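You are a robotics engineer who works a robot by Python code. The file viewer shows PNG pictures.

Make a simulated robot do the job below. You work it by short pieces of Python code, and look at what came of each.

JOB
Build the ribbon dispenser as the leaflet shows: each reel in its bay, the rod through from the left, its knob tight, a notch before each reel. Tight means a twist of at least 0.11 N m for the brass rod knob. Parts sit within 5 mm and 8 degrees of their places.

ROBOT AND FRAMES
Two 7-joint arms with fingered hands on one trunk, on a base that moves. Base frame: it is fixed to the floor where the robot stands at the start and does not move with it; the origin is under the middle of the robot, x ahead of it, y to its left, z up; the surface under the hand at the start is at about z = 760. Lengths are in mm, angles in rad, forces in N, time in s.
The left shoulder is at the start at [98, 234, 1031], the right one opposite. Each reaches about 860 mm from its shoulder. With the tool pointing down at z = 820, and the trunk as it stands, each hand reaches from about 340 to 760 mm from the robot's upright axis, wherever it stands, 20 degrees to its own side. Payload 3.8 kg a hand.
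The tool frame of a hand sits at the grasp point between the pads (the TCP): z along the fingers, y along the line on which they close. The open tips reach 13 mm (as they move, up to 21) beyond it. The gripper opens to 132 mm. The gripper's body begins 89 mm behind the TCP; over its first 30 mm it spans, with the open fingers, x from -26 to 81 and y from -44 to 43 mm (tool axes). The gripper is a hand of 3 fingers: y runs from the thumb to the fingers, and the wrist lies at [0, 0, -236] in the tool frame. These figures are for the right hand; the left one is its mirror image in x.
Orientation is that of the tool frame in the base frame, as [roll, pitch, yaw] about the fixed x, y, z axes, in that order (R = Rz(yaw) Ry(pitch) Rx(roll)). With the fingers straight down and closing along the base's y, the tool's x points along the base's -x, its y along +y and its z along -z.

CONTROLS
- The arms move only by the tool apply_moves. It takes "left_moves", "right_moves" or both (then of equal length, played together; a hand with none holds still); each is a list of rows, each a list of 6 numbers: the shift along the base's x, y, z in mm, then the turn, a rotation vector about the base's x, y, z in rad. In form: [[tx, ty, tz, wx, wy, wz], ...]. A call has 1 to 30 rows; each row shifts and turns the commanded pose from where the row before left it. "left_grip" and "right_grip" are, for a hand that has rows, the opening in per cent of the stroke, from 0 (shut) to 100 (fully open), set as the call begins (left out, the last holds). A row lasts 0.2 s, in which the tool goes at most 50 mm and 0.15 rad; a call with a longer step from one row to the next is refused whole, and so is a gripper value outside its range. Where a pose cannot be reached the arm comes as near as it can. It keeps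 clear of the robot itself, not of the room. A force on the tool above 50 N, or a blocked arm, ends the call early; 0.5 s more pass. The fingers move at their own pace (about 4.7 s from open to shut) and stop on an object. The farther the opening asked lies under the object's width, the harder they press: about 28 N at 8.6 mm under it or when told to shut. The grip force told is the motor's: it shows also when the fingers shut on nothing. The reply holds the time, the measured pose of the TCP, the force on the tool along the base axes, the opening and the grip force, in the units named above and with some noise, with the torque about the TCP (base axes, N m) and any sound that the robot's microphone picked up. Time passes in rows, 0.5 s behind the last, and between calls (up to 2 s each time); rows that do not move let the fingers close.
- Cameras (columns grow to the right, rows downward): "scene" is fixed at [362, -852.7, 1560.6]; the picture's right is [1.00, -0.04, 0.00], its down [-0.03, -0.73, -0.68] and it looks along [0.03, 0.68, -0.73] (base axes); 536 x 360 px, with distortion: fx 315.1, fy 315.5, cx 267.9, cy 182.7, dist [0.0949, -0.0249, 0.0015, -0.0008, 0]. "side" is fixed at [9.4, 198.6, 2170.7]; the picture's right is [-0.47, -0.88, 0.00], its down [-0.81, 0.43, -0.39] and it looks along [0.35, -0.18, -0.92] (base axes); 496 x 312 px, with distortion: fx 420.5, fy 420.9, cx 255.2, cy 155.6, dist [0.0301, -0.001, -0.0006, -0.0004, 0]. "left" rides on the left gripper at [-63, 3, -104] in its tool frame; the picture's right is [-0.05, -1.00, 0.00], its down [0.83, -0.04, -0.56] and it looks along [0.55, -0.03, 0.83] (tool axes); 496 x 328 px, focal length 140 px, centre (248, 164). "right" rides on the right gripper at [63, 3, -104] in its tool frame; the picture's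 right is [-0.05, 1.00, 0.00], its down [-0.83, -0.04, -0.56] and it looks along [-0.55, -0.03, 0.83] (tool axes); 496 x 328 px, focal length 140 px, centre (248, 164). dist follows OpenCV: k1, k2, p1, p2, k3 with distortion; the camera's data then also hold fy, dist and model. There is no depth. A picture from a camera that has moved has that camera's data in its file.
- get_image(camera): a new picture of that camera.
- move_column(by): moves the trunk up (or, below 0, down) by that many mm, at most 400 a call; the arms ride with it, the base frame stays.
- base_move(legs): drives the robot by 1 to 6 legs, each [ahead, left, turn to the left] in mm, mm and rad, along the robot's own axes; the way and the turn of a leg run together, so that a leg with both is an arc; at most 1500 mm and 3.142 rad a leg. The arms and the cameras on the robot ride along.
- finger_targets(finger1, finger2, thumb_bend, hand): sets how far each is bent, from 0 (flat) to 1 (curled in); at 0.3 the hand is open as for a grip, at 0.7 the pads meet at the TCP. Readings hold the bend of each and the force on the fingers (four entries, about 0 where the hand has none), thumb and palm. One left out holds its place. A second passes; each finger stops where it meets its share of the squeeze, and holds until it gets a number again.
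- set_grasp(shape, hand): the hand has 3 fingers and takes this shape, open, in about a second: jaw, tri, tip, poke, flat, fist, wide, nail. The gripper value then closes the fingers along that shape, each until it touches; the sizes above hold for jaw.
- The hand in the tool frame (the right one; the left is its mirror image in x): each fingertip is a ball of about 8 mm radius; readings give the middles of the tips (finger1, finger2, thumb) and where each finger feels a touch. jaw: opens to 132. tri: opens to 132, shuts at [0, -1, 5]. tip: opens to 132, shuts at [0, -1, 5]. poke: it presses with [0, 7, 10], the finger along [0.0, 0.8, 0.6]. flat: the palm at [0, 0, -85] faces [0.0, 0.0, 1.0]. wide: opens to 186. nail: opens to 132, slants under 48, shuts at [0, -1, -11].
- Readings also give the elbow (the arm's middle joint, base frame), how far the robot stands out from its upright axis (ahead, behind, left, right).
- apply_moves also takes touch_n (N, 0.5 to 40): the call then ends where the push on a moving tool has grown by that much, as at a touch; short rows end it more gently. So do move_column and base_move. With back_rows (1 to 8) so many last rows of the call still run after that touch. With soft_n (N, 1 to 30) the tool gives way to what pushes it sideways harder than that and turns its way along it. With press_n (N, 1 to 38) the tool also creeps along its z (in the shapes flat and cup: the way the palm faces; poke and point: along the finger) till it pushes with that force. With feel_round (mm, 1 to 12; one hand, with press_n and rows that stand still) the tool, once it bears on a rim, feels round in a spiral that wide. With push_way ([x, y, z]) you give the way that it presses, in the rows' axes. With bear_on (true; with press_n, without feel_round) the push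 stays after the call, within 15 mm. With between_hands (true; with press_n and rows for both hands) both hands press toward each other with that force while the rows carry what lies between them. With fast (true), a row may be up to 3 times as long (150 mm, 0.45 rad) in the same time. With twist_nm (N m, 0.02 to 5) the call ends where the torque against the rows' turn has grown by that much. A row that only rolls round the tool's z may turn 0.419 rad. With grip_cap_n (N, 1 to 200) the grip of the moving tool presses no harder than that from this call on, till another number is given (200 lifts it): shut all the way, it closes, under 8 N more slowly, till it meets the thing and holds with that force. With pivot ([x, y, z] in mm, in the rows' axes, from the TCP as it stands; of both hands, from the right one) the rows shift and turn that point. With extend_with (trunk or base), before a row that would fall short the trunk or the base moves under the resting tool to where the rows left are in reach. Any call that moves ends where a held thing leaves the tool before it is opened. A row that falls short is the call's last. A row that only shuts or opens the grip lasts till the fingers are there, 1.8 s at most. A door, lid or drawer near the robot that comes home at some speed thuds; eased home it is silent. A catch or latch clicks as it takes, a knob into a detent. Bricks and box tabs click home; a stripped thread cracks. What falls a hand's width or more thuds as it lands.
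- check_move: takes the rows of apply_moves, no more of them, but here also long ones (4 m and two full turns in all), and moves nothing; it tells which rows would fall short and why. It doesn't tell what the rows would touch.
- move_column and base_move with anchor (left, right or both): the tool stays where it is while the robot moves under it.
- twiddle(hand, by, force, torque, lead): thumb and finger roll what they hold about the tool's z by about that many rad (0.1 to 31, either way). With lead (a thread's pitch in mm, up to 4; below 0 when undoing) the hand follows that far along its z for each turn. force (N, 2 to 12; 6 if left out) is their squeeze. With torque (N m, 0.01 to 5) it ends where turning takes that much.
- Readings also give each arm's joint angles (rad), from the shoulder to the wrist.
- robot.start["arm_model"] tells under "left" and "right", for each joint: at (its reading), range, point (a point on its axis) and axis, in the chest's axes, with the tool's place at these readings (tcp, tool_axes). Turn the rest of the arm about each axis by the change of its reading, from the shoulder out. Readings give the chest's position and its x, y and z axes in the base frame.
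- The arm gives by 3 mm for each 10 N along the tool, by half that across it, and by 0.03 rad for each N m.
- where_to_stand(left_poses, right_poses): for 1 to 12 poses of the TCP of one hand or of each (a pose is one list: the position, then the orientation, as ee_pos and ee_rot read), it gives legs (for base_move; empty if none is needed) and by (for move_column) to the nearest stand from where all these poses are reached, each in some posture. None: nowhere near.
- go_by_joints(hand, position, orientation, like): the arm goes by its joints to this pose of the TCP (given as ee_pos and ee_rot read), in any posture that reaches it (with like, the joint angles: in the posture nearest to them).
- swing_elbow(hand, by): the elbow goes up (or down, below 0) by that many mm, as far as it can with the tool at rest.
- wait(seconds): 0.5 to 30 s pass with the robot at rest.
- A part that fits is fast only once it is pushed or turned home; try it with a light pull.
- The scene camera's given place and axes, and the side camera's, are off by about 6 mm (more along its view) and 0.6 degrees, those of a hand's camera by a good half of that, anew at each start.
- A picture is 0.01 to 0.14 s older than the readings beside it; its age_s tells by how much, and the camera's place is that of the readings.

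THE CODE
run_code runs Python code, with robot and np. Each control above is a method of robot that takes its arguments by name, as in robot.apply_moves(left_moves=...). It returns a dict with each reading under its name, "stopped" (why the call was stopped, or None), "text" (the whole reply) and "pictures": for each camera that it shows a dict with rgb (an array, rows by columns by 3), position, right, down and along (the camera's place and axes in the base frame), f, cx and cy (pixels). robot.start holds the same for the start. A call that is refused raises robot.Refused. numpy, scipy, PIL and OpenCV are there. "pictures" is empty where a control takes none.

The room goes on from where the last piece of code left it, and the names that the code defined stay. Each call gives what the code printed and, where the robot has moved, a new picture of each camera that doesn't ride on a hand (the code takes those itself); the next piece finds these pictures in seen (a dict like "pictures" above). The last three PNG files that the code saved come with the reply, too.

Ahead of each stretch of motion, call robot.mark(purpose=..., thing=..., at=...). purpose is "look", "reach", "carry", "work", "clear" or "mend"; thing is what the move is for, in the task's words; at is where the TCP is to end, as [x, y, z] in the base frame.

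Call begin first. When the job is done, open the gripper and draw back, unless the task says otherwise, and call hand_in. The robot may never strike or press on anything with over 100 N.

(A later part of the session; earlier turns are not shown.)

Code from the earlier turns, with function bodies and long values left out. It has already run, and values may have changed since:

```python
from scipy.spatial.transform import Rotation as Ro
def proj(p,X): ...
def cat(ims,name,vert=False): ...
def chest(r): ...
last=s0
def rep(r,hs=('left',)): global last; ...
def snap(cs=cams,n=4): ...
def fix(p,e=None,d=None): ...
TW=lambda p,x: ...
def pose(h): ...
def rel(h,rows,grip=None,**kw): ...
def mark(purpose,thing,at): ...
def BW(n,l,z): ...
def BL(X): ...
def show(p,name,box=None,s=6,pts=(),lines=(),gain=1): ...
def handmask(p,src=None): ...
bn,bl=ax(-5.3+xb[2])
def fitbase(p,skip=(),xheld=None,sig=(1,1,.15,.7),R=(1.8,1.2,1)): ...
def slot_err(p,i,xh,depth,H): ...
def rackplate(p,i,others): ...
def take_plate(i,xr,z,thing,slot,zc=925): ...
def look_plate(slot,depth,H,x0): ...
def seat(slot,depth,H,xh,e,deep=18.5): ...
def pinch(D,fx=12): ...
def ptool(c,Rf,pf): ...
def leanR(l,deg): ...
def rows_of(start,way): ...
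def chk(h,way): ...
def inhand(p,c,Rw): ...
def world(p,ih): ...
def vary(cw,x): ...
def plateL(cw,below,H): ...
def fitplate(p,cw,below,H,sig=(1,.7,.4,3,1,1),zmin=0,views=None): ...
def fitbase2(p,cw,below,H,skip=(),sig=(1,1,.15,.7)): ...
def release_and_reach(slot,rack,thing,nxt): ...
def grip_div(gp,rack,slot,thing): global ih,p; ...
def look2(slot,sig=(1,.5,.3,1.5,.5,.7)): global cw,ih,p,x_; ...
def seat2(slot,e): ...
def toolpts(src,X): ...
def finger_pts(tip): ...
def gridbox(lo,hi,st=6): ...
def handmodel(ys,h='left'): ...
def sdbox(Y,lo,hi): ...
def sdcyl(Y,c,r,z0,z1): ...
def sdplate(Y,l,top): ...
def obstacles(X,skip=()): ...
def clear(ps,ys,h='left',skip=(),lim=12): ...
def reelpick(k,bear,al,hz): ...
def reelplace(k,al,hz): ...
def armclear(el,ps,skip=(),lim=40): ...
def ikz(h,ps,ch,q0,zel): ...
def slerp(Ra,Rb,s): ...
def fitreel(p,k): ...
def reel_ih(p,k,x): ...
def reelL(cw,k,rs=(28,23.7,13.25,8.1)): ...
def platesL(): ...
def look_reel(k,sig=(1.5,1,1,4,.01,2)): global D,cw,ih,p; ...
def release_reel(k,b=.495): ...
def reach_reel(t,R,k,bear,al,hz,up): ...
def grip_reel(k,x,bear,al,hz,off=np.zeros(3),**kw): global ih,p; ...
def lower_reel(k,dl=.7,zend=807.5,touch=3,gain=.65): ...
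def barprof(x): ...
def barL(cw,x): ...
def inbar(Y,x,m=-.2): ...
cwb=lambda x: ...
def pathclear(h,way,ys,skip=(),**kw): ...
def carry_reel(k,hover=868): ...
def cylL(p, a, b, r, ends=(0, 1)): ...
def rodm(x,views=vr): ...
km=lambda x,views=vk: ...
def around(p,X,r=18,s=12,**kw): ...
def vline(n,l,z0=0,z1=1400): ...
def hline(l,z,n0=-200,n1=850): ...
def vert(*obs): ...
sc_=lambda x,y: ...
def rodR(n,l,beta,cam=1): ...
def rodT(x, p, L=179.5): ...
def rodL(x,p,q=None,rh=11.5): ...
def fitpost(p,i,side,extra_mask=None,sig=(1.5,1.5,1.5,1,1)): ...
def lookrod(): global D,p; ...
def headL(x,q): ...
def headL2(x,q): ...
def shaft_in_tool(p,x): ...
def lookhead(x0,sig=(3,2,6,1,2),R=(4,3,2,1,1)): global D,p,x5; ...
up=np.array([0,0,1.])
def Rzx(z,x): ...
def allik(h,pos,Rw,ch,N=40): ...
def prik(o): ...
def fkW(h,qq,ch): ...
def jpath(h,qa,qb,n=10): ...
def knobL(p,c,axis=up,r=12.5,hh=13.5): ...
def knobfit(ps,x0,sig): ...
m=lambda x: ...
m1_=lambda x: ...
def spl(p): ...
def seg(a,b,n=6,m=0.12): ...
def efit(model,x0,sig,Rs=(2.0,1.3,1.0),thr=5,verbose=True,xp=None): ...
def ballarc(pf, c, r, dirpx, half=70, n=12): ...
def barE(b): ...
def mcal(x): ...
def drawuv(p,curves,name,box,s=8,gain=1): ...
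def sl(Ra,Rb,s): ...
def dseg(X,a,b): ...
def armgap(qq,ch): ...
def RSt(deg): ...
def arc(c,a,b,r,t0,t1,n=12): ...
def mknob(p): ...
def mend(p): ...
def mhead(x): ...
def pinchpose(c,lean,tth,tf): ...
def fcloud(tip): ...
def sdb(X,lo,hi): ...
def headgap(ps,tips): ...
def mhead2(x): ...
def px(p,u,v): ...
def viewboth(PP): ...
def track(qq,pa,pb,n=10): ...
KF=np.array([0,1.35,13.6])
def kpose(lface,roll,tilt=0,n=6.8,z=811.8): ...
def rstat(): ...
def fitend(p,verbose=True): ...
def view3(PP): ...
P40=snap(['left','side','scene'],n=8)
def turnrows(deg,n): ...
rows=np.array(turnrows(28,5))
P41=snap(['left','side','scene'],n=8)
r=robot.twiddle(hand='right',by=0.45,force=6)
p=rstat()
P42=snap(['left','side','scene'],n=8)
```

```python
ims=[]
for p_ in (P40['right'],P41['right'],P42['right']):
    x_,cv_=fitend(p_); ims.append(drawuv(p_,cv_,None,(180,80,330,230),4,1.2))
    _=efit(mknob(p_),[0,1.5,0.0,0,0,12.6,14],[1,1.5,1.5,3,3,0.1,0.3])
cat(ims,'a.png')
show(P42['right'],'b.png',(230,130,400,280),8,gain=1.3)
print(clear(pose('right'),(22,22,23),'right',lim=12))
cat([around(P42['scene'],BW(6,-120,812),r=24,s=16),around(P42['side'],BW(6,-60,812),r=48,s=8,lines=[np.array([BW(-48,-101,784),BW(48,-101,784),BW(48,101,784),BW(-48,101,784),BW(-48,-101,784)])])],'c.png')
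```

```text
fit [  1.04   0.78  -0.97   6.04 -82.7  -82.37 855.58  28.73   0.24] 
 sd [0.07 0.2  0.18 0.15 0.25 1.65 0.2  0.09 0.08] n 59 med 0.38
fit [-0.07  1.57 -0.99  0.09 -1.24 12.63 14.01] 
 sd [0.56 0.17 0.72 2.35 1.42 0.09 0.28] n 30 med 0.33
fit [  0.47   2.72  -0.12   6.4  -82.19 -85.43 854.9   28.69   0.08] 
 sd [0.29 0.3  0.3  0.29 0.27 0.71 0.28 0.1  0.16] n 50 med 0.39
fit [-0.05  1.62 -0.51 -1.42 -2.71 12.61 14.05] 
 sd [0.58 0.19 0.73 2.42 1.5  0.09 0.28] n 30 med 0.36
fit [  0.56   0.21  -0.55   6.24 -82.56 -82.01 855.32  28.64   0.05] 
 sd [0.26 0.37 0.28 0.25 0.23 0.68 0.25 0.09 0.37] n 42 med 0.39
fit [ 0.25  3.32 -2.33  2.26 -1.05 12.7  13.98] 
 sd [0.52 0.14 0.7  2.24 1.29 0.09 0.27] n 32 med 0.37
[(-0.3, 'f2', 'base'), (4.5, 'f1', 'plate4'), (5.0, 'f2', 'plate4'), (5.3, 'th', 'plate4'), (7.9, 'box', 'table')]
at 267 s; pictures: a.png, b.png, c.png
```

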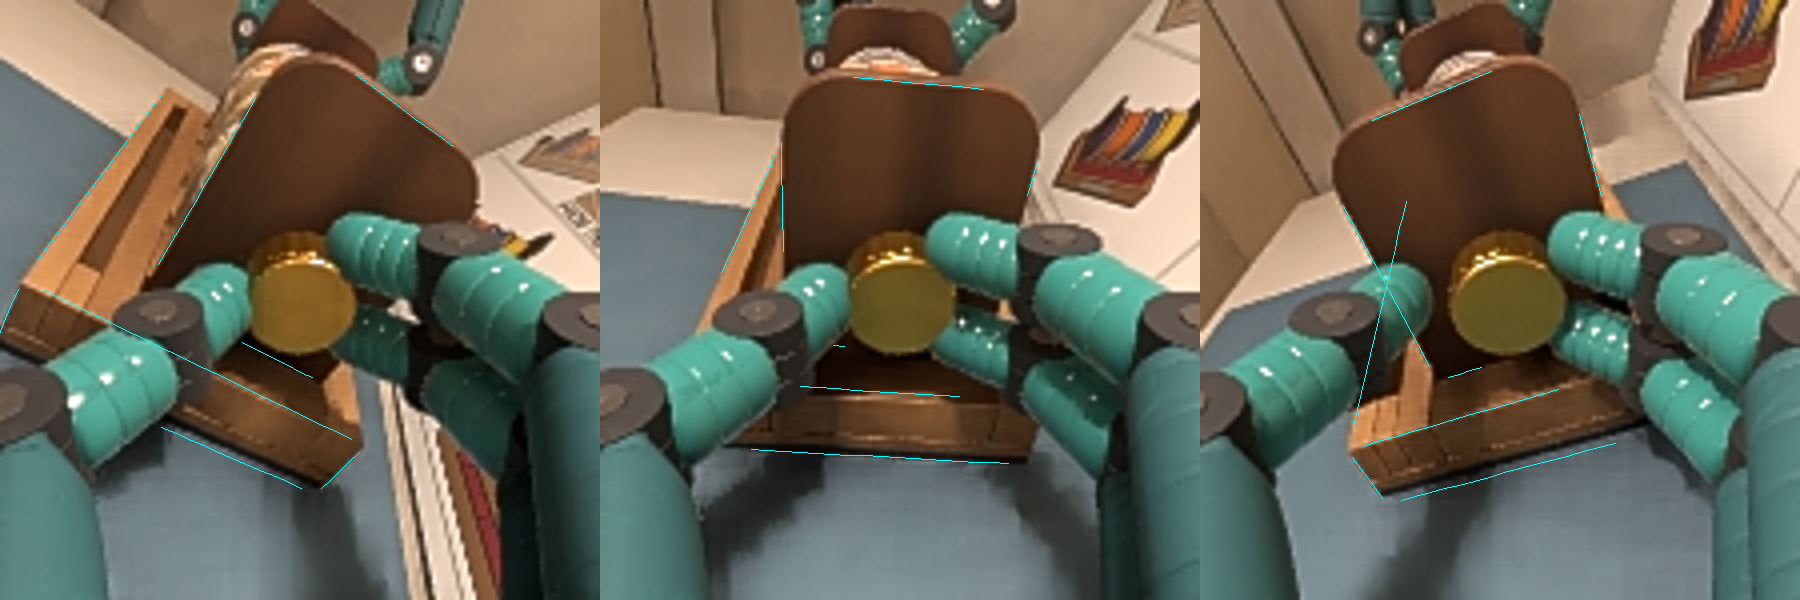

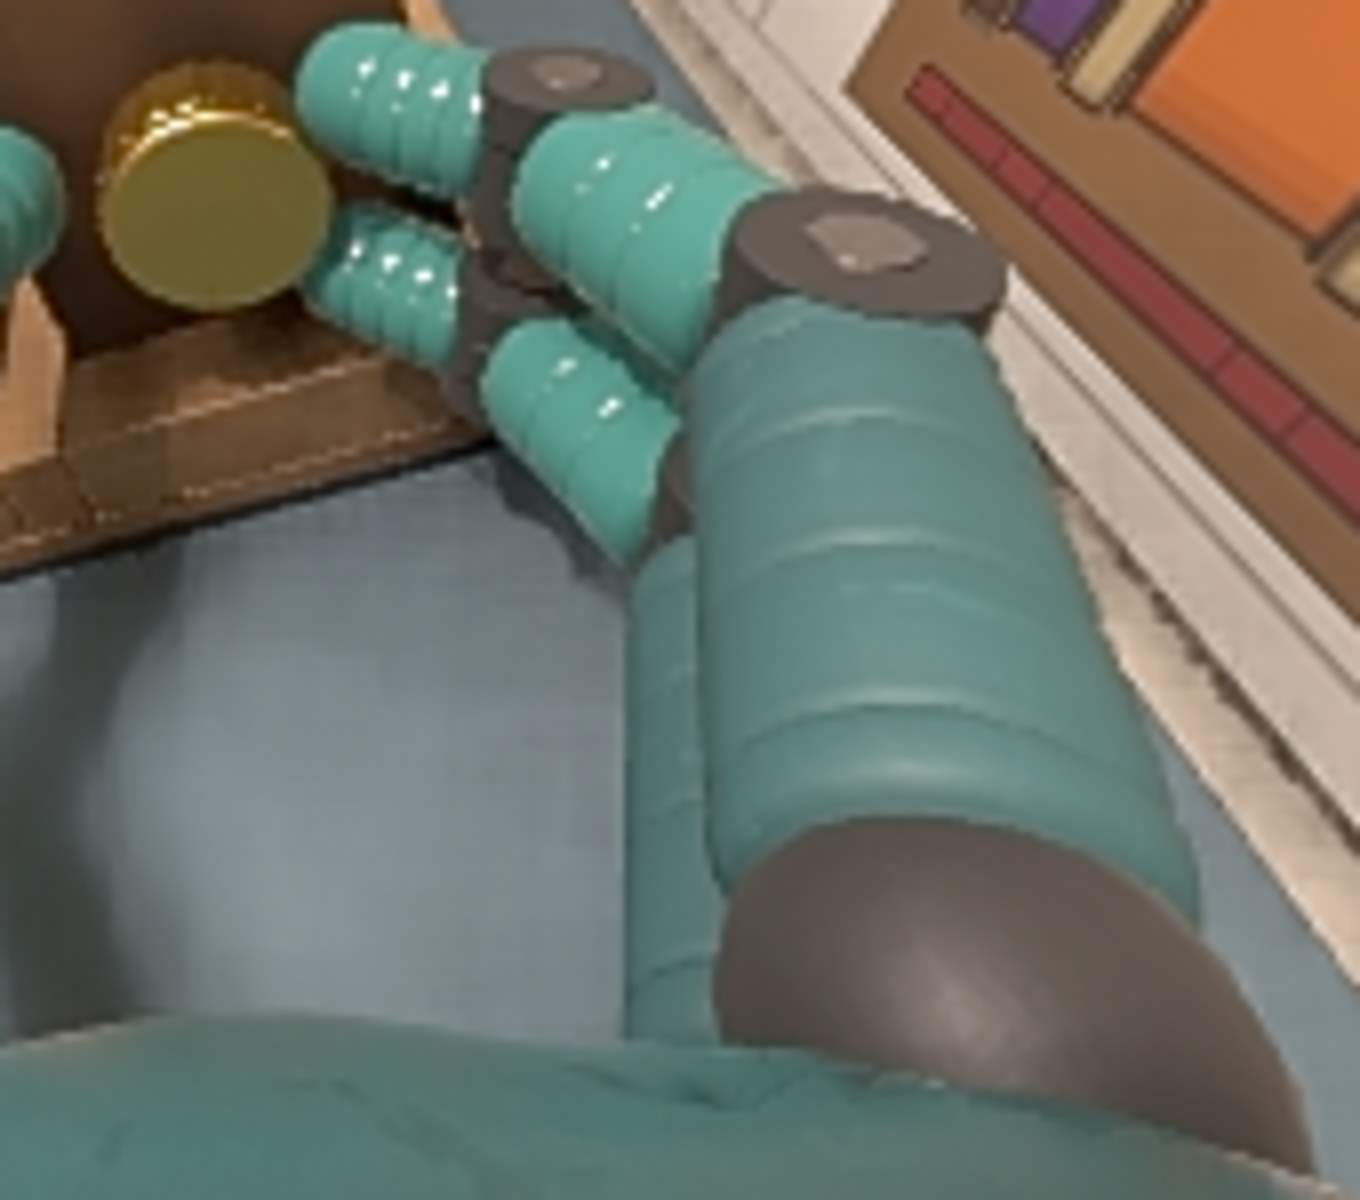

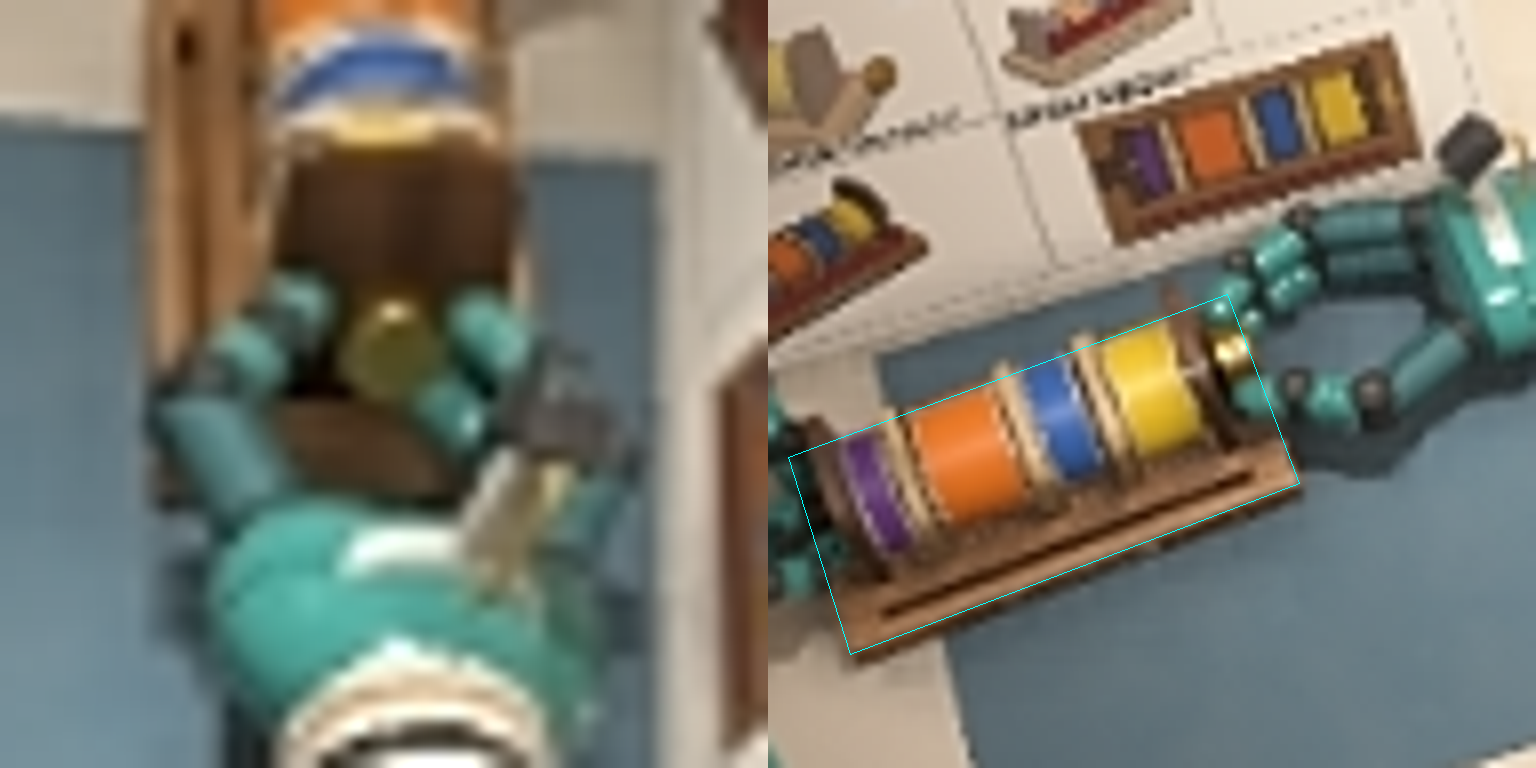

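```python
def rollnow():
    R_=pose('right')[1]; return np.degrees(np.arctan2(R_[:,0]@bn,R_[2,0]))
AXR=None
def rollrows(deg,n=3):
    a=pose('right')[1][:,2]
    return [[0,0,0]+list(a*np.radians(deg)/n)]*n
for roll in (-46,-42,-38): print(roll,clear(kpose(-87.5,roll,1.3,7.6,810.8),(21,21,22),'right',lim=12))
mark('work','knob',pose('right')[0])
d_=1.3*bn-1.5*bl
r=rel('right',[list(d_)+[0,0,0]]+rollrows(-40-rollnow()))
p=rstat(); _=efit(mknob(p),[0,1.5,0.0,0,0,12.6,14],[1,1.5,1.5,3,3,0.1,0.3])
r=rel('right',[[0]*6],grip=0,grip_cap_n=10)
r=rel('right',rollrows(19-rollnow(),5),press_n=2.0,twist_nm=0.12)
p=rstat()
r=rel('right',[list(-0.8*bl)+[0,0,0]]*5+[[0]*6]*3)
p=rstat()
P43=snap(['left','side','scene'],n=8); P43['right']=p
view3(P43)
```

```text
-46 [(-0.4, 'th', 'base'), (5.7, 'f1', 'plate4'), (6.1, 'f2', 'plate4'), (6.1, 'th', 'table'), (7.6, 'th', 'plate4'), (8.8, 'palm', 'table')]
-42 [(0.8, 'th', 'base'), (5.7, 'f1', 'plate4'), (6.1, 'f2', 'plate4'), (7.6, 'th', 'plate4'), (8.5, 'th', 'table'), (10.0, 'palm', 'table'), (11.1, 'box', 'table')]
-38 [(2.2, 'th', 'base'), (5.7, 'f1', 'plate4'), (6.2, 'f2', 'plate4'), (7.5, 'th', 'plate4'), (9.9, 'box', 'table'), (11.1, 'th', 'table'), (11.3, 'palm', 'table')]
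t 268.5 stopped: None
   left_touch : [[-4.1, 3.8, 8.6], [9.9, 19.2, 7.8], [0.9, -3.2, 4.2]]
   right joints allow a turn about the tool's z of : [4.887, -1.571]
   stops so far : 1
   right NL [552.3 237.2 812.5] xyz [584.4, 140.7, 812.5] rot [1.601, -0.869, 3.016] F [-0.8, 0.2, -0.7] M [0.01, -0.01, -0.02] w 26.6 g 0.0
     tips [[11.8, 21.9, 4.8], [-12.3, 22.2, 5.3], [-0.1, -23.5, 3.9]] ff [0.1, 0.1, 0.1, 0.0, 0.0, 0.0] bend [0.62, 0.62, 0.62] q [1.918, 0.161, -1.719, 1.059, -2.176, -0.492, -1.761] elbow [ 488.8 -257.6  946.6]
knob face [  7.62 -86.08 812.15] axis [ 0.007  1.    -0.02 ] roll -40.3 gap 8.5 FR [-0.8  0.1 -0.7] FL [ 1.  -0.5  0.3] MR [ 0.011 -0.009 -0.02 ] ML [ 0.028  0.023 -0.02 ]
fit [-0.86  0.44 -1.42 -0.18  0.04 12.62 13.92] 
 sd [0.55 0.14 0.71 2.35 1.32 0.09 0.27] n 32 med 0.37
t 269.6 stopped: None
   left_mean force : [-0.34, 0.07, 0.32]
   left_touch : [[-4.1, 3.9, 8.8], [9.9, 17.8, 7.4], [0.1, -2.6, 3.5]]
   right_mean force : [0.04, -0.1, 0.34]
   right_touch : [[8.0, 9.7, 4.9], [-8.9, 11.2, 4.6], [-1.5, -11.7, 3.5]]
   right joints allow a turn about the tool's z of : [4.887, -1.571]
   stops so far : 1
   right NL [552.3 237.4 812.9] xyz [584.4, 140.9, 812.9] rot [1.6, -0.871, 3.019] F [0.3, 0.3, 1.1] M [0.0, 0.01, -0.06] w 17.2 g 7.0
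     tips [[12.5, 15.1, 4.6], [-12.1, 15.3, 5.3], [0.3, -18.2, 3.8]] ff [2.3, 4.1, 0.1, 0.0, 6.4, 0.0] bend [0.66, 0.65, 0.64] q [1.918, 0.159, -1.719, 1.059, -2.175, -0.494, -1.759] elbow [ 488.8 -257.6  946.6]
t 271.1 stopped: None
   left_touch : [[-3.9, 3.5, 8.1], [9.8, 18.8, 7.8], [0.8, -3.3, 3.8]]
   right_touch : [[8.0, 10.3, 3.7], [-8.9, 11.6, 4.8], [-1.7, -12.6, 3.7]]
   right joints allow a turn about the tool's z of : [3.84, -2.618]
   stops so far : 1
   right NL [553.2 238.3 812. ] xyz [585.4, 141.7, 812.0] rot [-1.626, -1.229, -0.048] F [1.4, -1.0, 3.5] M [-0.02, -0.01, -0.03] w 17.1 g 10.1
     tips [[12.2, 12.7, 5.0], [-11.9, 15.9, 4.9], [0.4, -18.2, 4.2]] ff [4.9, 5.1, 0.0, 0.0, 9.3, 0.1] bend [0.66, 0.65, 0.64] q [1.995, 0.138, -1.855, 1.054, -1.962, -0.572, -0.801] elbow [ 492.6 -245.7  964.8]
knob face [  7.73 -85.57 810.86] axis [ 0.005  1.    -0.019] roll 19.5 gap 15.3 FR [ 1.5 -0.9  3.5] FL [ 0.3  1.  -0.3] MR [-0.019 -0.012 -0.03 ] ML [-0.005  0.05  -0.07 ]
t 276.6 stopped: None
   left_mean force : [-0.5, -2.43, 0.84]
   left_touch : [None, [10.4, 19.5, 8.3], [1.4, -2.7, 3.8]]
   right_mean force : [0.86, 3.78, 1.03]
   right_touch : [[7.7, 10.3, 3.4], [-9.0, 10.8, 4.7], [-1.1, -12.4, 4.0]]
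   right joints allow a turn about the tool's z of : [3.84, -2.618]
   stops so far : 1
   right NL [553.9 235.7 812.5] xyz [585.7, 139.0, 812.5] rot [-1.635, -1.239, -0.039] F [0.0, 4.5, 0.8] M [-0.01, 0.0, 0.01] w 16.6 g 9.3
     tips [[12.2, 12.7, 5.0], [-12.1, 15.8, 5.5], [0.4, -18.2, 4.2]] ff [3.6, 5.7, 0.0, 0.0, 8.6, 0.1] bend [0.66, 0.65, 0.64] q [1.997, 0.148, -1.854, 1.065, -1.963, -0.569, -0.808] elbow [ 491.  -247.2  963.8]
knob face [  8.66 -87.87 811.62] axis [ 0.005  1.    -0.021] roll 19.1 gap 15.2 FR [0.5 3.8 1. ] FL [-0.3 -2.5  0.8] MR [-0.01  -0.001  0.01 ] ML [-0.026  0.058  0.01 ]
L tcp [ 14.8   97.27 816.12] [None, array([ -7.2,  90.6, 810.6]), array([ 16.8,  93.7, 813.5])] [0.1, 9.0, 0.0, 0.1, 8.4, 0.1]
at 277 s; pictures: scene, side, a.png
```

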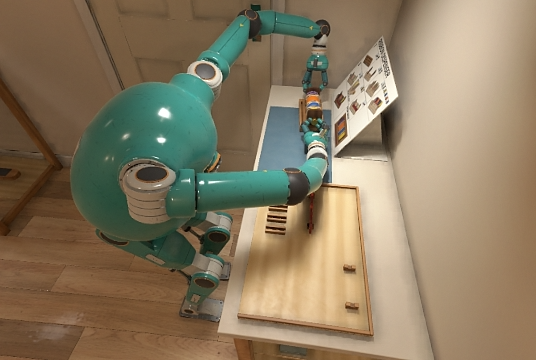

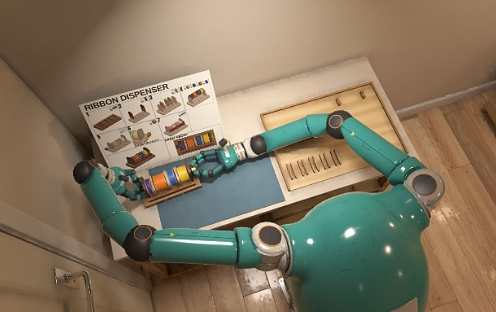

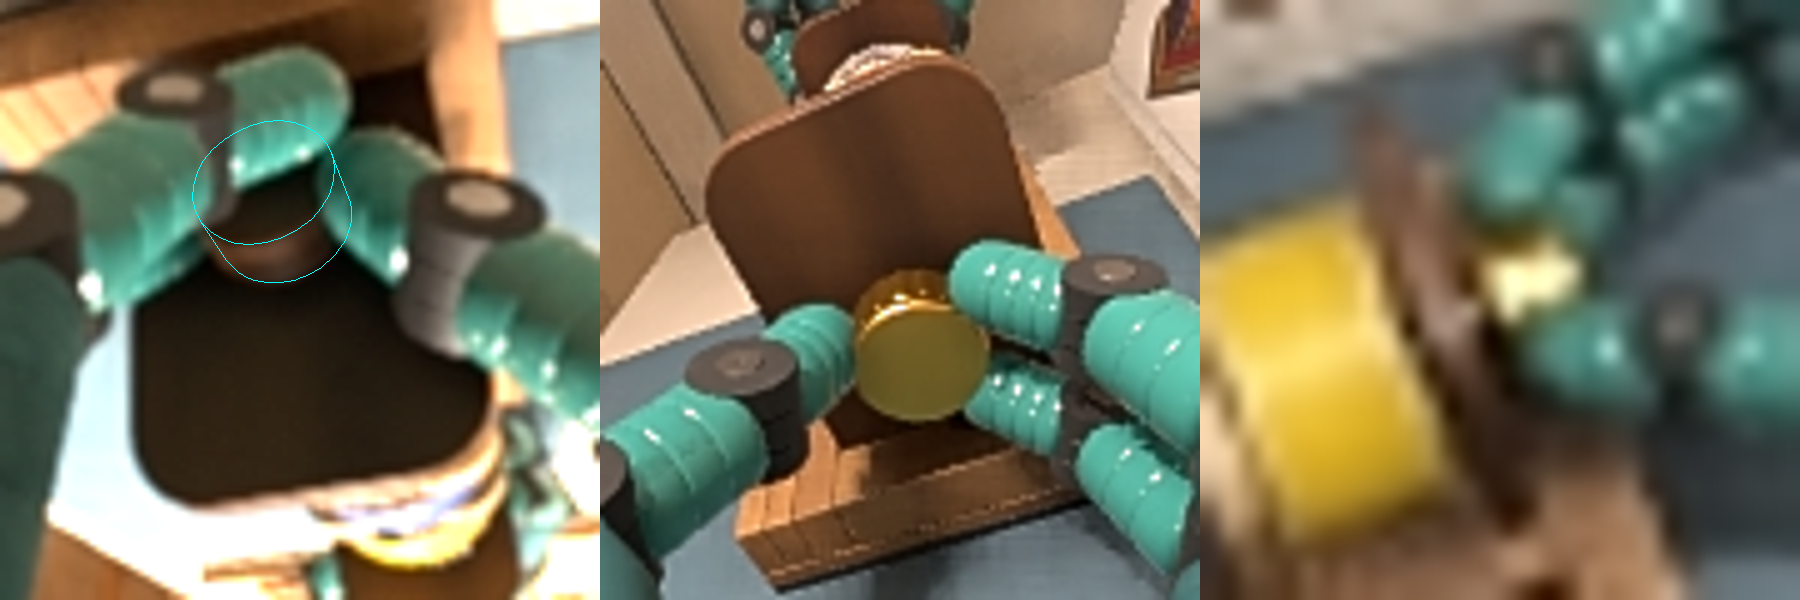

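```python
Bm=np.array([bn,bl,up])
TURN=[113.]
def call(**kw):
    r=robot.apply_moves(**kw)
    import io,contextlib
    with contextlib.redirect_stdout(io.StringIO()): rep(r,('right',))
    return r
def brief(tag):
    r=last; pR,RR=pose('right')
    snd=[l for l in r['text'].split('\n') if 'sound' in l or 'heard' in l]
    print(tag,'t',r['time'],'face',BL(pR+RR@KF).round(1),'roll',round(rollnow()),'FR',(Bm@r['right_wrist_force']).round(1),'FL',(Bm@r['left_wrist_force']).round(1),'Ml',round(bl@r['right_wrist_torque'],2),round(bl@r['left_wrist_torque'],2),'ff',r['right_finger forces'][4],r['left_finger forces'][4],'gap',armgap(np.array(r['right_joint angles']),chest(r))[0],r['stopped'] or '',snd or '')
def stroke(shift,lo=-40,hi=18,tw=0.10,cap=8,n=4):
    call(right_moves=[[0]*6]+([list(shift)+[0,0,0]] if np.linalg.norm(shift)>0 else [])+rollrows(lo-rollnow()),right_grip=19); brief('back')
    if last['stopped'] and 'left the tool' not in last['stopped']: return False
    r0=rollnow()
    call(right_moves=[[0]*6]+rollrows(hi-r0,n),right_grip=0,grip_cap_n=cap,twist_nm=tw); TURN[0]+=rollnow()-r0; brief('turn %d'%TURN[0])
    return not last['stopped'] and np.linalg.norm(last['right_wrist_force'])<6 and last['left_finger forces'][4]>4
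mark('work','knob',pose('right')[0]+3*bl)
for i in range(5):
    if not stroke(1.5*bl-0.7*bn+0.3*up if i==0 else (0.8*bl if i==3 else np.zeros(3))): break
p=rstat(); _=efit(mknob(p),[0,1.5,0.0,0,0,12.6,14],[1,1.5,1.5,3,3,0.1,0.3])
P44=snap(['left','side','scene'],n=8); P44['right']=p
view3(P44)
```

```text
back t 278.7 face [  6.5 -87.9 811. ] roll -40 FR [ 0.8 -0.9  0.3] FL [-0.5 -0.   0.1] Ml 0.02 -0.01 ff 0.1 8.6 gap 7.4  
turn 171 t 280.8 face [  6.8 -87.5 812.3] roll 18 FR [ 0.5 -0.4  2.2] FL [-0.1  0.1  1.4] Ml -0.02 0.02 ff 7.8 8.6 gap 15.5  
back t 285.1 face [  6.4 -87.4 812.1] roll -40 FR [-0.4 -0.7  0.5] FL [-0.3 -0.   0.2] Ml -0.04 0.01 ff 0.0 8.4 gap 7.6  
turn 229 t 287.2 face [  7.  -87.4 812.4] roll 18 FR [1.  2.1 2.8] FL [ 0.4 -1.6  1.1] Ml -0.04 0.02 ff 6.8 8.5 gap 14.6  
back t 291.5 face [  6.5 -87.  810.2] roll -40 FR [0.1 0.5 0.5] FL [-0.4  0.4 -0.3] Ml -0.04 0.0 ff 0.0 8.6 gap 6.4  
turn 288 t 293.4 face [  5.2 -87.6 811.2] roll 18 FR [0.9 2.  1.7] FL [-0.4 -1.2  1.5] Ml -0.04 0.04 ff 5.3 8.6 gap 13.6  
back t 295.5 face [  7.2 -87.1 811.6] roll -40 FR [ 0.3 -0.8  0.2] FL [-0.9 -0.3  0.1] Ml 0.01 0.03 ff 0.2 8.6 gap 6.9  
turn 346 t 297.6 face [  6.5 -87.  812. ] roll 18 FR [-0.6  0.9  2.3] FL [-0.3 -0.6  0.5] Ml -0.01 0.06 ff 6.4 8.6 gap 13.5  
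back t 301.9 face [  5.7 -86.8 813.4] roll -40 FR [-0.5 -1.1 -0.2] FL [ 0.6 -1.2 -0.5] Ml -0.01 -0.01 ff 0.0 8.6 gap 7.4  
turn 405 t 304.0 face [  7.3 -87.8 813.6] roll 18 FR [ 0.8 -0.6  2.9] FL [-0.4  0.3  0.3] Ml -0.01 0.01 ff 8.4 8.5 gap 13.4  
knob face [  7.28 -87.84 813.58] axis [-0.002  1.    -0.001] roll 18.5 gap 13.4 FR [ 0.8 -0.6  2.9] FL [-0.4  0.3  0.3] MR [ 0.031 -0.007  0.   ] ML [-0.001  0.01  -0.07 ]
fit [-1.04  0.98 -0.94 -2.08 -0.28 12.59 13.96] 
 sd [0.58 0.16 0.72 2.37 1.36 0.09 0.28] n 31 med 0.37
L tcp [ 14.78  97.48 816.26] [array([ 11.4,  98.9, 805.5]), array([ -6.5,  91.8, 811.5]), array([ 16.7,  94.6, 813.8])] [0.3, 8.9, 0.1, 0.0, 8.5, 0.1]
at 304 s; pictures: scene, side, a.png
```

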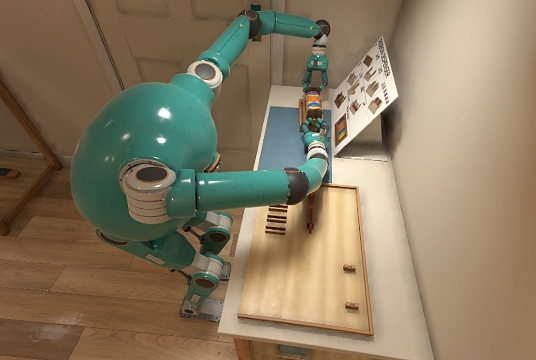

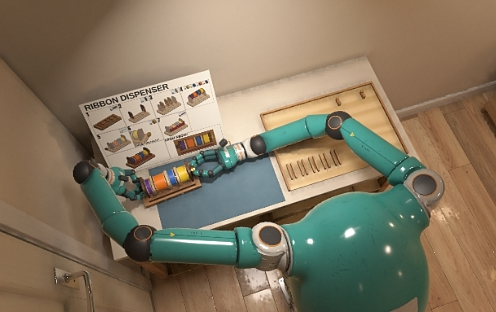

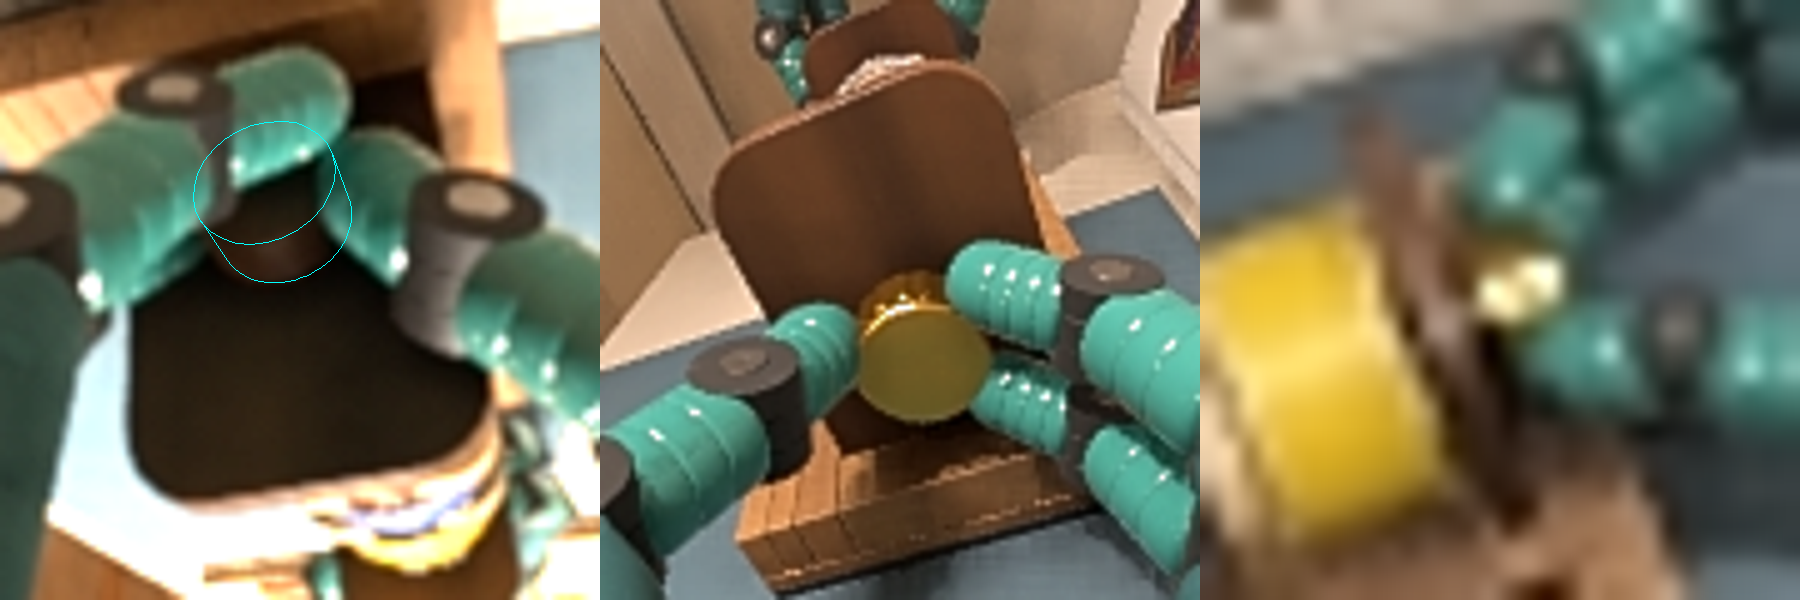

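```python
def knobrel(p,verbose=False):
    pf=fix(p); mk=handmask(p)
    kc_=proj(pf,TW(p,np.array([0,1.35,6.]))[None])[0]
    def m(x):
        B_=lambda n,l,z:BW(n+x[0],l+x[1],z+x[2])
        Ls=[seg(B_(-48,-101,784),B_(48,-101,784),24,0.03),seg(B_(-48,-101,784),B_(-48,-70,784),6,0.05),seg(B_(48,-101,784),B_(48,-101,760),5),seg(B_(-48,-101,784),B_(-48,-101,760),5)]
        lf=lambda z:-82.4+(x[3]+82.4)*(z-784)/70
        for s in (-1,1): Ls.append(seg(B_(x[4]+s*28.7,lf(788),788),B_(x[4]+s*28.7,lf(842),842),14,0.03))
        Ls.append(seg(B_(-22,-82.4,784),B_(34,-82.4,784),16,0.05))
        Ls.append(seg(B_(-12,x[3],855.2),B_(24,x[3],855.2)))
        out=[]
        for L_ in Ls:
            uv=proj(pf,L_); ui=np.clip(uv.round().astype(int),0,[495,327])
            out.append((p,uv,(mk[ui[:,1],ui[:,0]]==0)&(np.linalg.norm(uv-kc_,axis=1)>18)))
        c=B_(x[5],x[6],x[7]); ex=p['R'][:,0]-bl*(p['R'][:,0]@bl); ey=np.cross(bl,ex)
        out+=[(p,proj(pf,arc(c-14*bl,ex,ey,12.6,80,275,20)),None),(p,proj(pf,arc(c,ex,ey,12.6,-70,20,12)),None)]
        return out
    c0=BL(TW(p,KF))
    x=efit(m,[0.4,0.8,-0.5,-83,6.2,c0[0]-0.4,c0[1]-1,811.8],[2,2,2,2,0.5,2,3,0.15],Rs=(2.5,1.5,1.0),verbose=verbose)
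    return x
for nm,PP in [('28',P41),('54',P42),('113 pulled',P43),('405',P44)]: print(nm,knobrel(PP['right']).round(1))
cat([around(PP['side'],BW(6,-90,812),r=10,s=30) for PP in (P42,P43,P44)],'b.png')
cat([drawuv(PP['right'],[],None,(205,85,295,195),6,1.4) for PP in (P42,P43,P44)],'a.png')
```

```text
28 [  0.3   1.2  -0.6 -82.9   6.6   6.7 -88.4 811.7]
54 [  0.7   0.   -0.5 -81.4   6.1   7.3 -88.6 811.8]
113 pulled [  1.2   0.6  -0.5 -82.6   5.7   6.3 -89.2 811.8]
405 [  0.5  -0.5   0.4 -81.8   5.4   5.9 -87.4 811.8]
at 304 s; pictures: b.png, a.png
```

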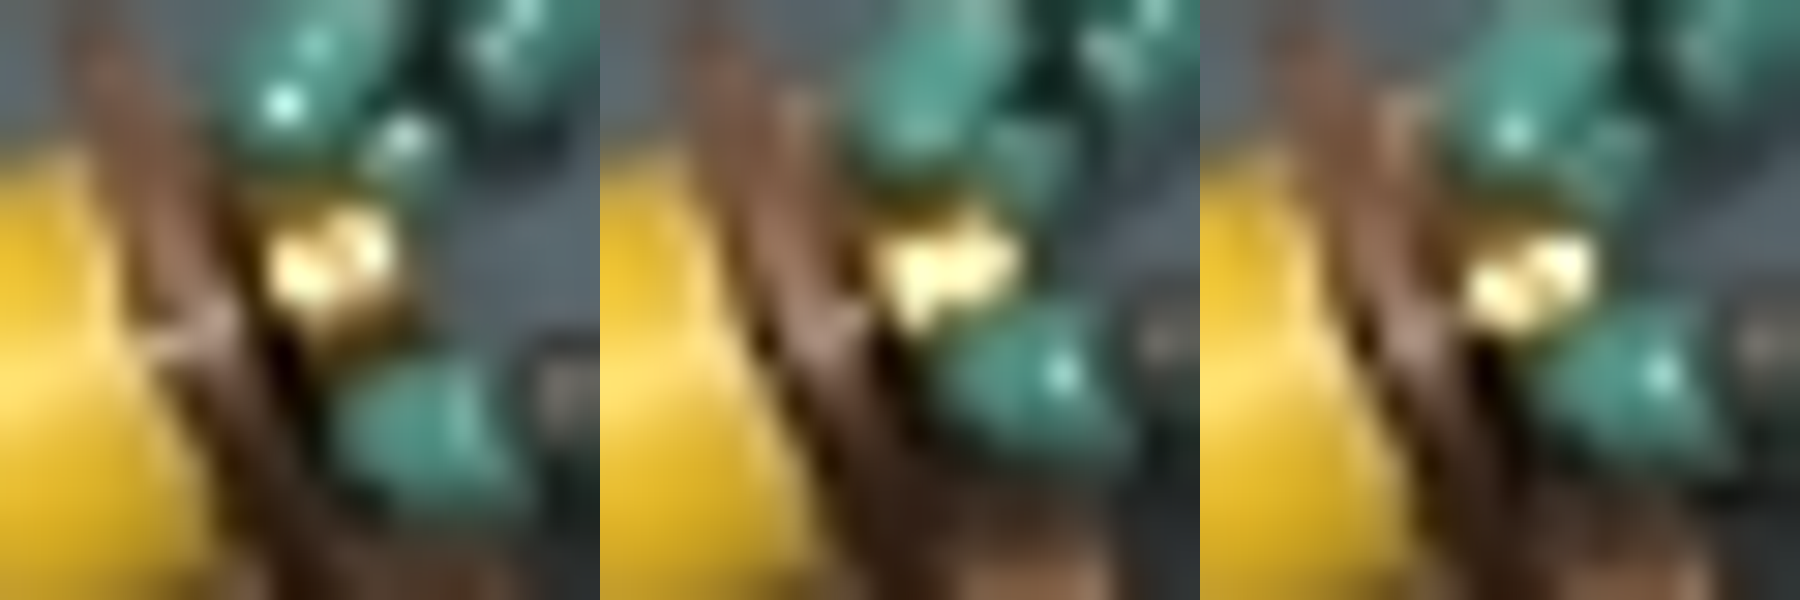

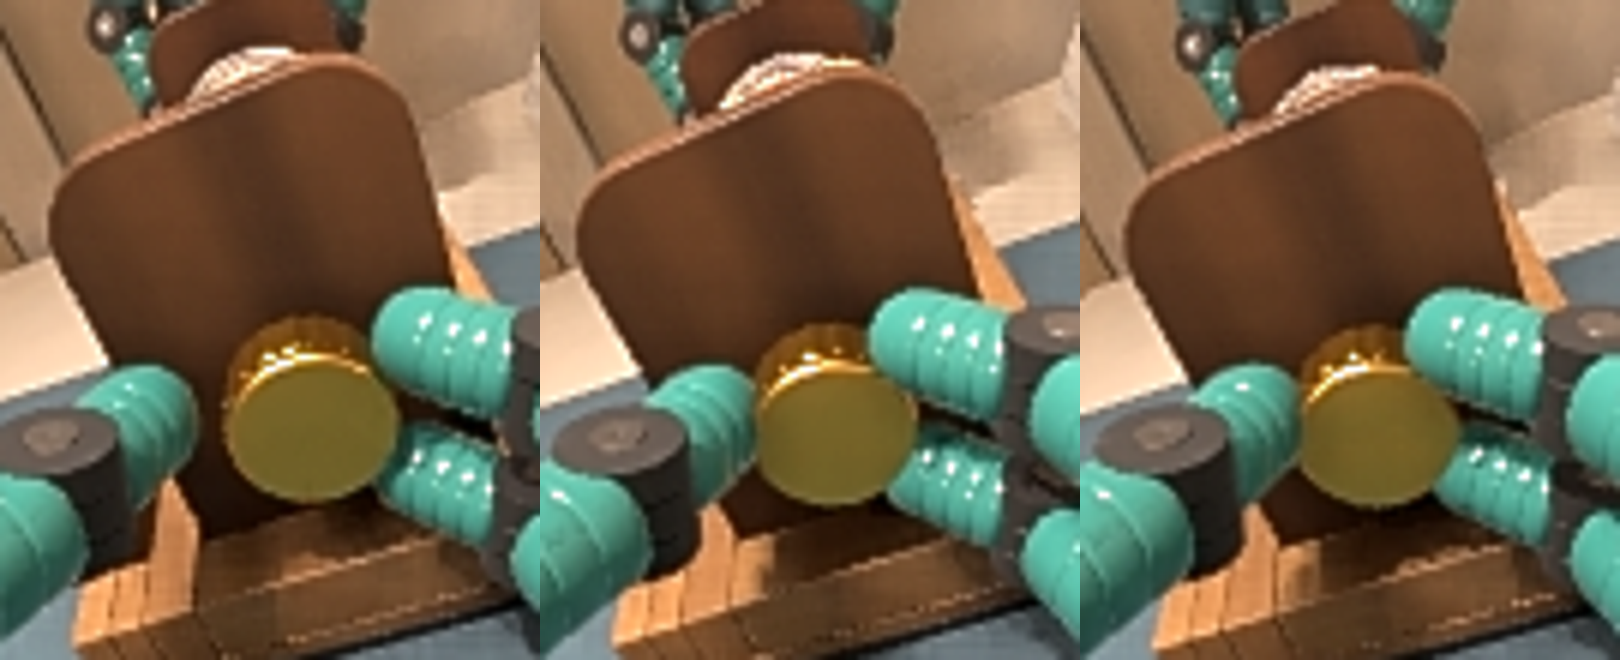

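```python
a0=RSt(1.0)[:,2]
def rollrows(deg,n=3): return [[0,0,0]+list(a0*np.radians(deg)/n)]*n
def stroke(shift,rot=np.zeros(3),lo=-41,hi=19,tw=0.10,cap=8,n=4):
    call(right_moves=[[0]*6,list(shift)+list(rot)]+rollrows(lo-rollnow()),right_grip=19); brief('back')
    if last['stopped'] and 'left the tool' not in last['stopped']: return False
    if np.linalg.norm(last['right_wrist_force'])>4: return False
    r0=rollnow()
    call(right_moves=[[0]*6]+rollrows(hi-r0,n),right_grip=0,grip_cap_n=cap,twist_nm=tw); TURN[0]+=rollnow()-r0; brief('turn %d'%TURN[0])
    return not last['stopped'] and np.linalg.norm(last['right_wrist_force'])<6 and last['left_finger forces'][4]>4
mark('work','knob',pose('right')[0]+1.5*bl)
rotfix=np.cross(pose('right')[1][:,2],a0)
for i in range(7):
    if not stroke(0.25*bl+(-0.9*up if i==0 else 0),rotfix if i==0 else np.zeros(3)): break
p=rstat(); print(knobrel(p).round(1))
P45=snap(['left','side','scene'],n=8); P45['right']=p
view3(P45)
```

```text
back t 306.1 face [  6.9 -85.6 812.1] roll -41 FR [ 0.5 -0.2 -0.1] FL [-0.8  0.2  0. ] Ml 0.0 -0.03 ff 0.0 8.7 gap 8.1  
turn 466 t 308.1 face [  6.3 -86.9 811.3] roll 19 FR [0.7 2.7 2.3] FL [ 0.6 -0.9  1.5] Ml -0.01 0.03 ff 6.8 8.8 gap 16.1  
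back t 312.3 face [  6.7 -86.8 811.6] roll -42 FR [-0.1 -0.2 -0.1] FL [-0.6  0.6  0.3] Ml -0.01 0.03 ff 0.0 8.5 gap 9.2  
turn 527 t 314.2 face [  6.3 -85.9 812.1] roll 19 FR [-0.2  0.9  2.5] FL [-0.3 -1.5  0.2] Ml -0.04 0.01 ff 7.8 8.5 gap 18.1  
back t 318.3 face [  6.  -86.4 812.1] roll -41 FR [ 0.4 -0.4 -0.2] FL [-0.2 -0.   1.2] Ml 0.03 0.01 ff 0.0 8.8 gap 9.9  
turn 588 t 320.4 face [  6.9 -86.3 812.4] roll 19 FR [ 1.2 -0.4  3.3] FL [-0.7  0.2  0.2] Ml -0.04 0.05 ff 7.8 8.8 gap 18.1  
back t 322.8 face [  6.3 -87.2 811.3] roll -41 FR [-0.5 -0.7 -1.4] FL [1.  0.4 0. ] Ml 0.0 0.0 ff 0.0 8.7 gap 9.2  
turn 648 t 324.9 face [  6.5 -86.  812.8] roll 19 FR [ 1.1 -0.5  4. ] FL [0.4 0.  0.2] Ml -0.01 0.0 ff 9.6 8.5 gap 17.1  
back t 327.7 face [  6.5 -85.5 811. ] roll -41 FR [-0.1 -0.3 -0.3] FL [-0.1  0.3  0.6] Ml 0.01 0.01 ff 0.0 8.7 gap 8.3  
turn 709 t 329.8 face [  6.5 -85.6 811.9] roll 20 FR [ 1.2 -0.4  1.8] FL [0.6 1.  0.3] Ml -0.04 0.04 ff 6.3 8.7 gap 16.7  
back t 331.7 face [  5.9 -85.9 810.9] roll -41 FR [ 0.5  0.2 -0.7] FL [ 0.1 -0.6  0.5] Ml -0.02 -0.01 ff 0.0 8.6 gap 8.0  
turn 770 t 333.6 face [  6.6 -85.2 810.6] roll 19 FR [0.9 0.8 3.2] FL [-0.   0.5  0.6] Ml 0.01 0.02 ff 7.1 8.6 gap 16.8  
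back t 337.7 face [  5.5 -85.  811.8] roll -42 FR [0.3 0.6 0.3] FL [-0.6 -0.2  0.5] Ml 0.02 -0.03 ff 0.0 8.7 gap 9.5  
turn 831 t 339.8 face [  7.4 -85.3 812.1] roll 19 FR [0.1 0.3 1.5] FL [0.3 0.  0.5] Ml -0.02 0.03 ff 6.0 8.6 gap 18.3  
knob face [  7.36 -85.27 812.13] axis [-0.004  1.    -0.019] roll 19.4 gap 18.3 FR [0.1 0.3 1.5] FL [0.3 0.  0.5] MR [ 0.012 -0.019  0.01 ] ML [-0.003  0.03  -0.05 ]
[  1.3  -0.   -0.1 -82.3   5.6   6.2 -86.4 811.8]
L tcp [ 14.25  97.76 816.53] [None, array([ -7.1,  91.2, 810.1]), array([ 16.4,  93.6, 813.4])] [0.4, 9.1, 0.0, 0.0, 8.6, 0.0]
at 340 s; pictures: scene, side, a.png
```

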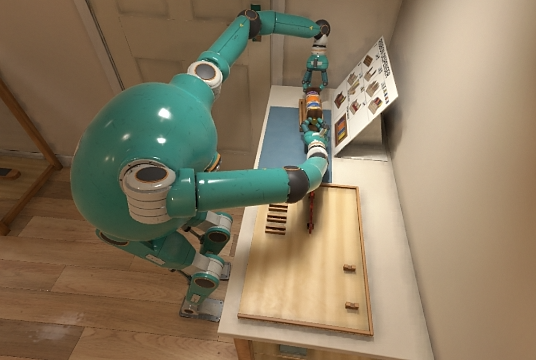

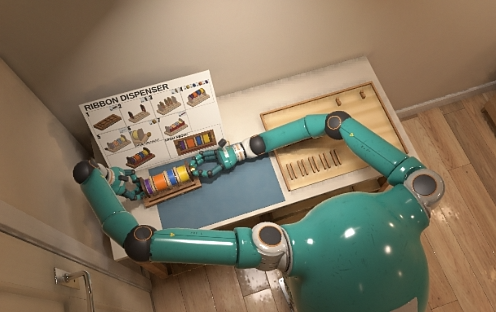

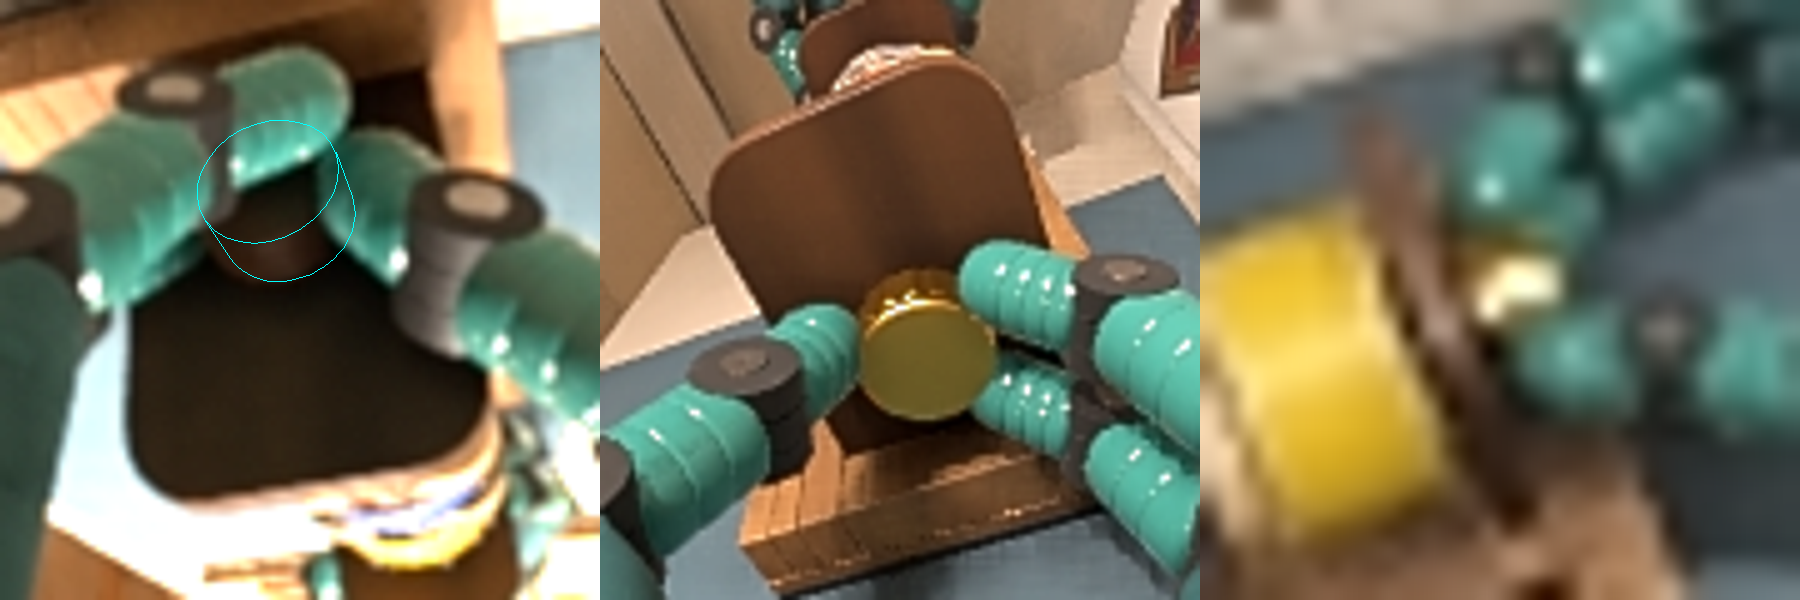

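```python
mark('work','knob',pose('right')[0]+1*bl)
for i in range(8):
    if not stroke(0.1*bl): break
p=rstat(); print(knobrel(p).round(1))
P46=snap(['left','side','scene'],n=8); P46['right']=p
view3(P46)
```

```text
back t 342.1 face [  7.1 -85.2 810.6] roll -41 FR [-0.5 -0.1 -0.8] FL [ 0.4 -0.7  0. ] Ml 0.02 -0.0 ff 0.0 8.6 gap 10.1  
turn 892 t 344.2 face [  5.8 -85.2 811.3] roll 19 FR [0.1 0.4 2. ] FL [-0.6 -1.3  0.6] Ml -0.02 -0.01 ff 7.6 8.8 gap 17.9  
back t 346.2 face [  6.2 -85.1 811.2] roll -41 FR [-0.5  0.3 -0.6] FL [-0.4 -0.   1.5] Ml -0.01 0.01 ff 0.0 8.8 gap 9.1  
turn 953 t 348.3 face [  7.  -85.3 812.1] roll 19 FR [ 0.7 -0.9  5.2] FL [0.1 0.7 0.6] Ml -0.03 0.01 ff 7.7 8.7 gap 17.3  
back t 350.8 face [  6.8 -85.7 811.9] roll -41 FR [-0.2 -0.   0.3] FL [-0.7 -1.1  0.5] Ml 0.03 0.02 ff 0.0 8.7 gap 9.5  
turn 1013 t 352.8 face [  6.7 -85.2 812. ] roll 19 FR [ 1.  -0.3  4.2] FL [ 1.6 -0.8  0. ] Ml -0.03 0.02 ff 8.7 8.8 gap 17.7  
back t 354.9 face [  5.6 -85.  811. ] roll -41 FR [ 0.4 -0.1 -0.9] FL [-0.8 -0.3  0.8] Ml 0.02 -0.02 ff 0.1 8.8 gap 8.2  
turn 1074 t 357.0 face [  7.5 -84.4 811.5] roll 20 FR [ 1.4 -0.4  2.3] FL [-0.1  0.2  1.2] Ml -0.06 0.0 ff 7.1 8.9 gap 16.8  
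back t 358.9 face [  6.6 -84.9 812. ] roll -42 FR [ 1.1 -0.5  0.4] FL [-0.5 -0.3  0.5] Ml 0.01 0.05 ff 0.0 8.8 gap 10.8  
turn 1135 t 361.2 face [  7.2 -83.7 812.1] roll 19 FR [1.5 1.4 4.2] FL [0.4 0.7 3.5] Ml -0.08 0.11 ff 7.0 9.0 gap 17.7  
back t 363.5 face [  6.3 -85.3 811.6] roll -41 FR [-0.5 -0.4 -0.6] FL [-1.2  0.6  4.7] Ml 0.0 0.04 ff 0.1 9.0 gap 9.7  
turn 1184 t 365.8 face [  6.1 -84.4 812.3] roll 8 FR [-0.6 -1.4  1.3] FL [-4.8  1.8  3.8] Ml 0.05 0.04 ff 7.7 1.7 gap 16.5 stopped in row 5 (right hand): the torque grew by the amount asked; the commanded pose is now the measured one 
knob face [  6.1  -84.43 812.3 ] axis [-0.001  1.    -0.02 ] roll 7.8 gap 16.5 FR [-0.6 -1.4  1.3] FL [-4.8  1.8  3.8] MR [ 0.025  0.053 -0.01 ] ML [-0.014  0.039 -0.05 ]
[  0.5   0.1  -0.2 -82.4   5.6   6.  -86.  811.7]
L tcp [ 13.73  98.5  821.52] [None, array([ -3.4,  92.6, 815. ]), array([ 17.6,  93.6, 816.9])] [0.1, 5.9, 0.0, 0.1, 1.7, 0.0]
at 366 s; pictures: scene, side, a.png
```

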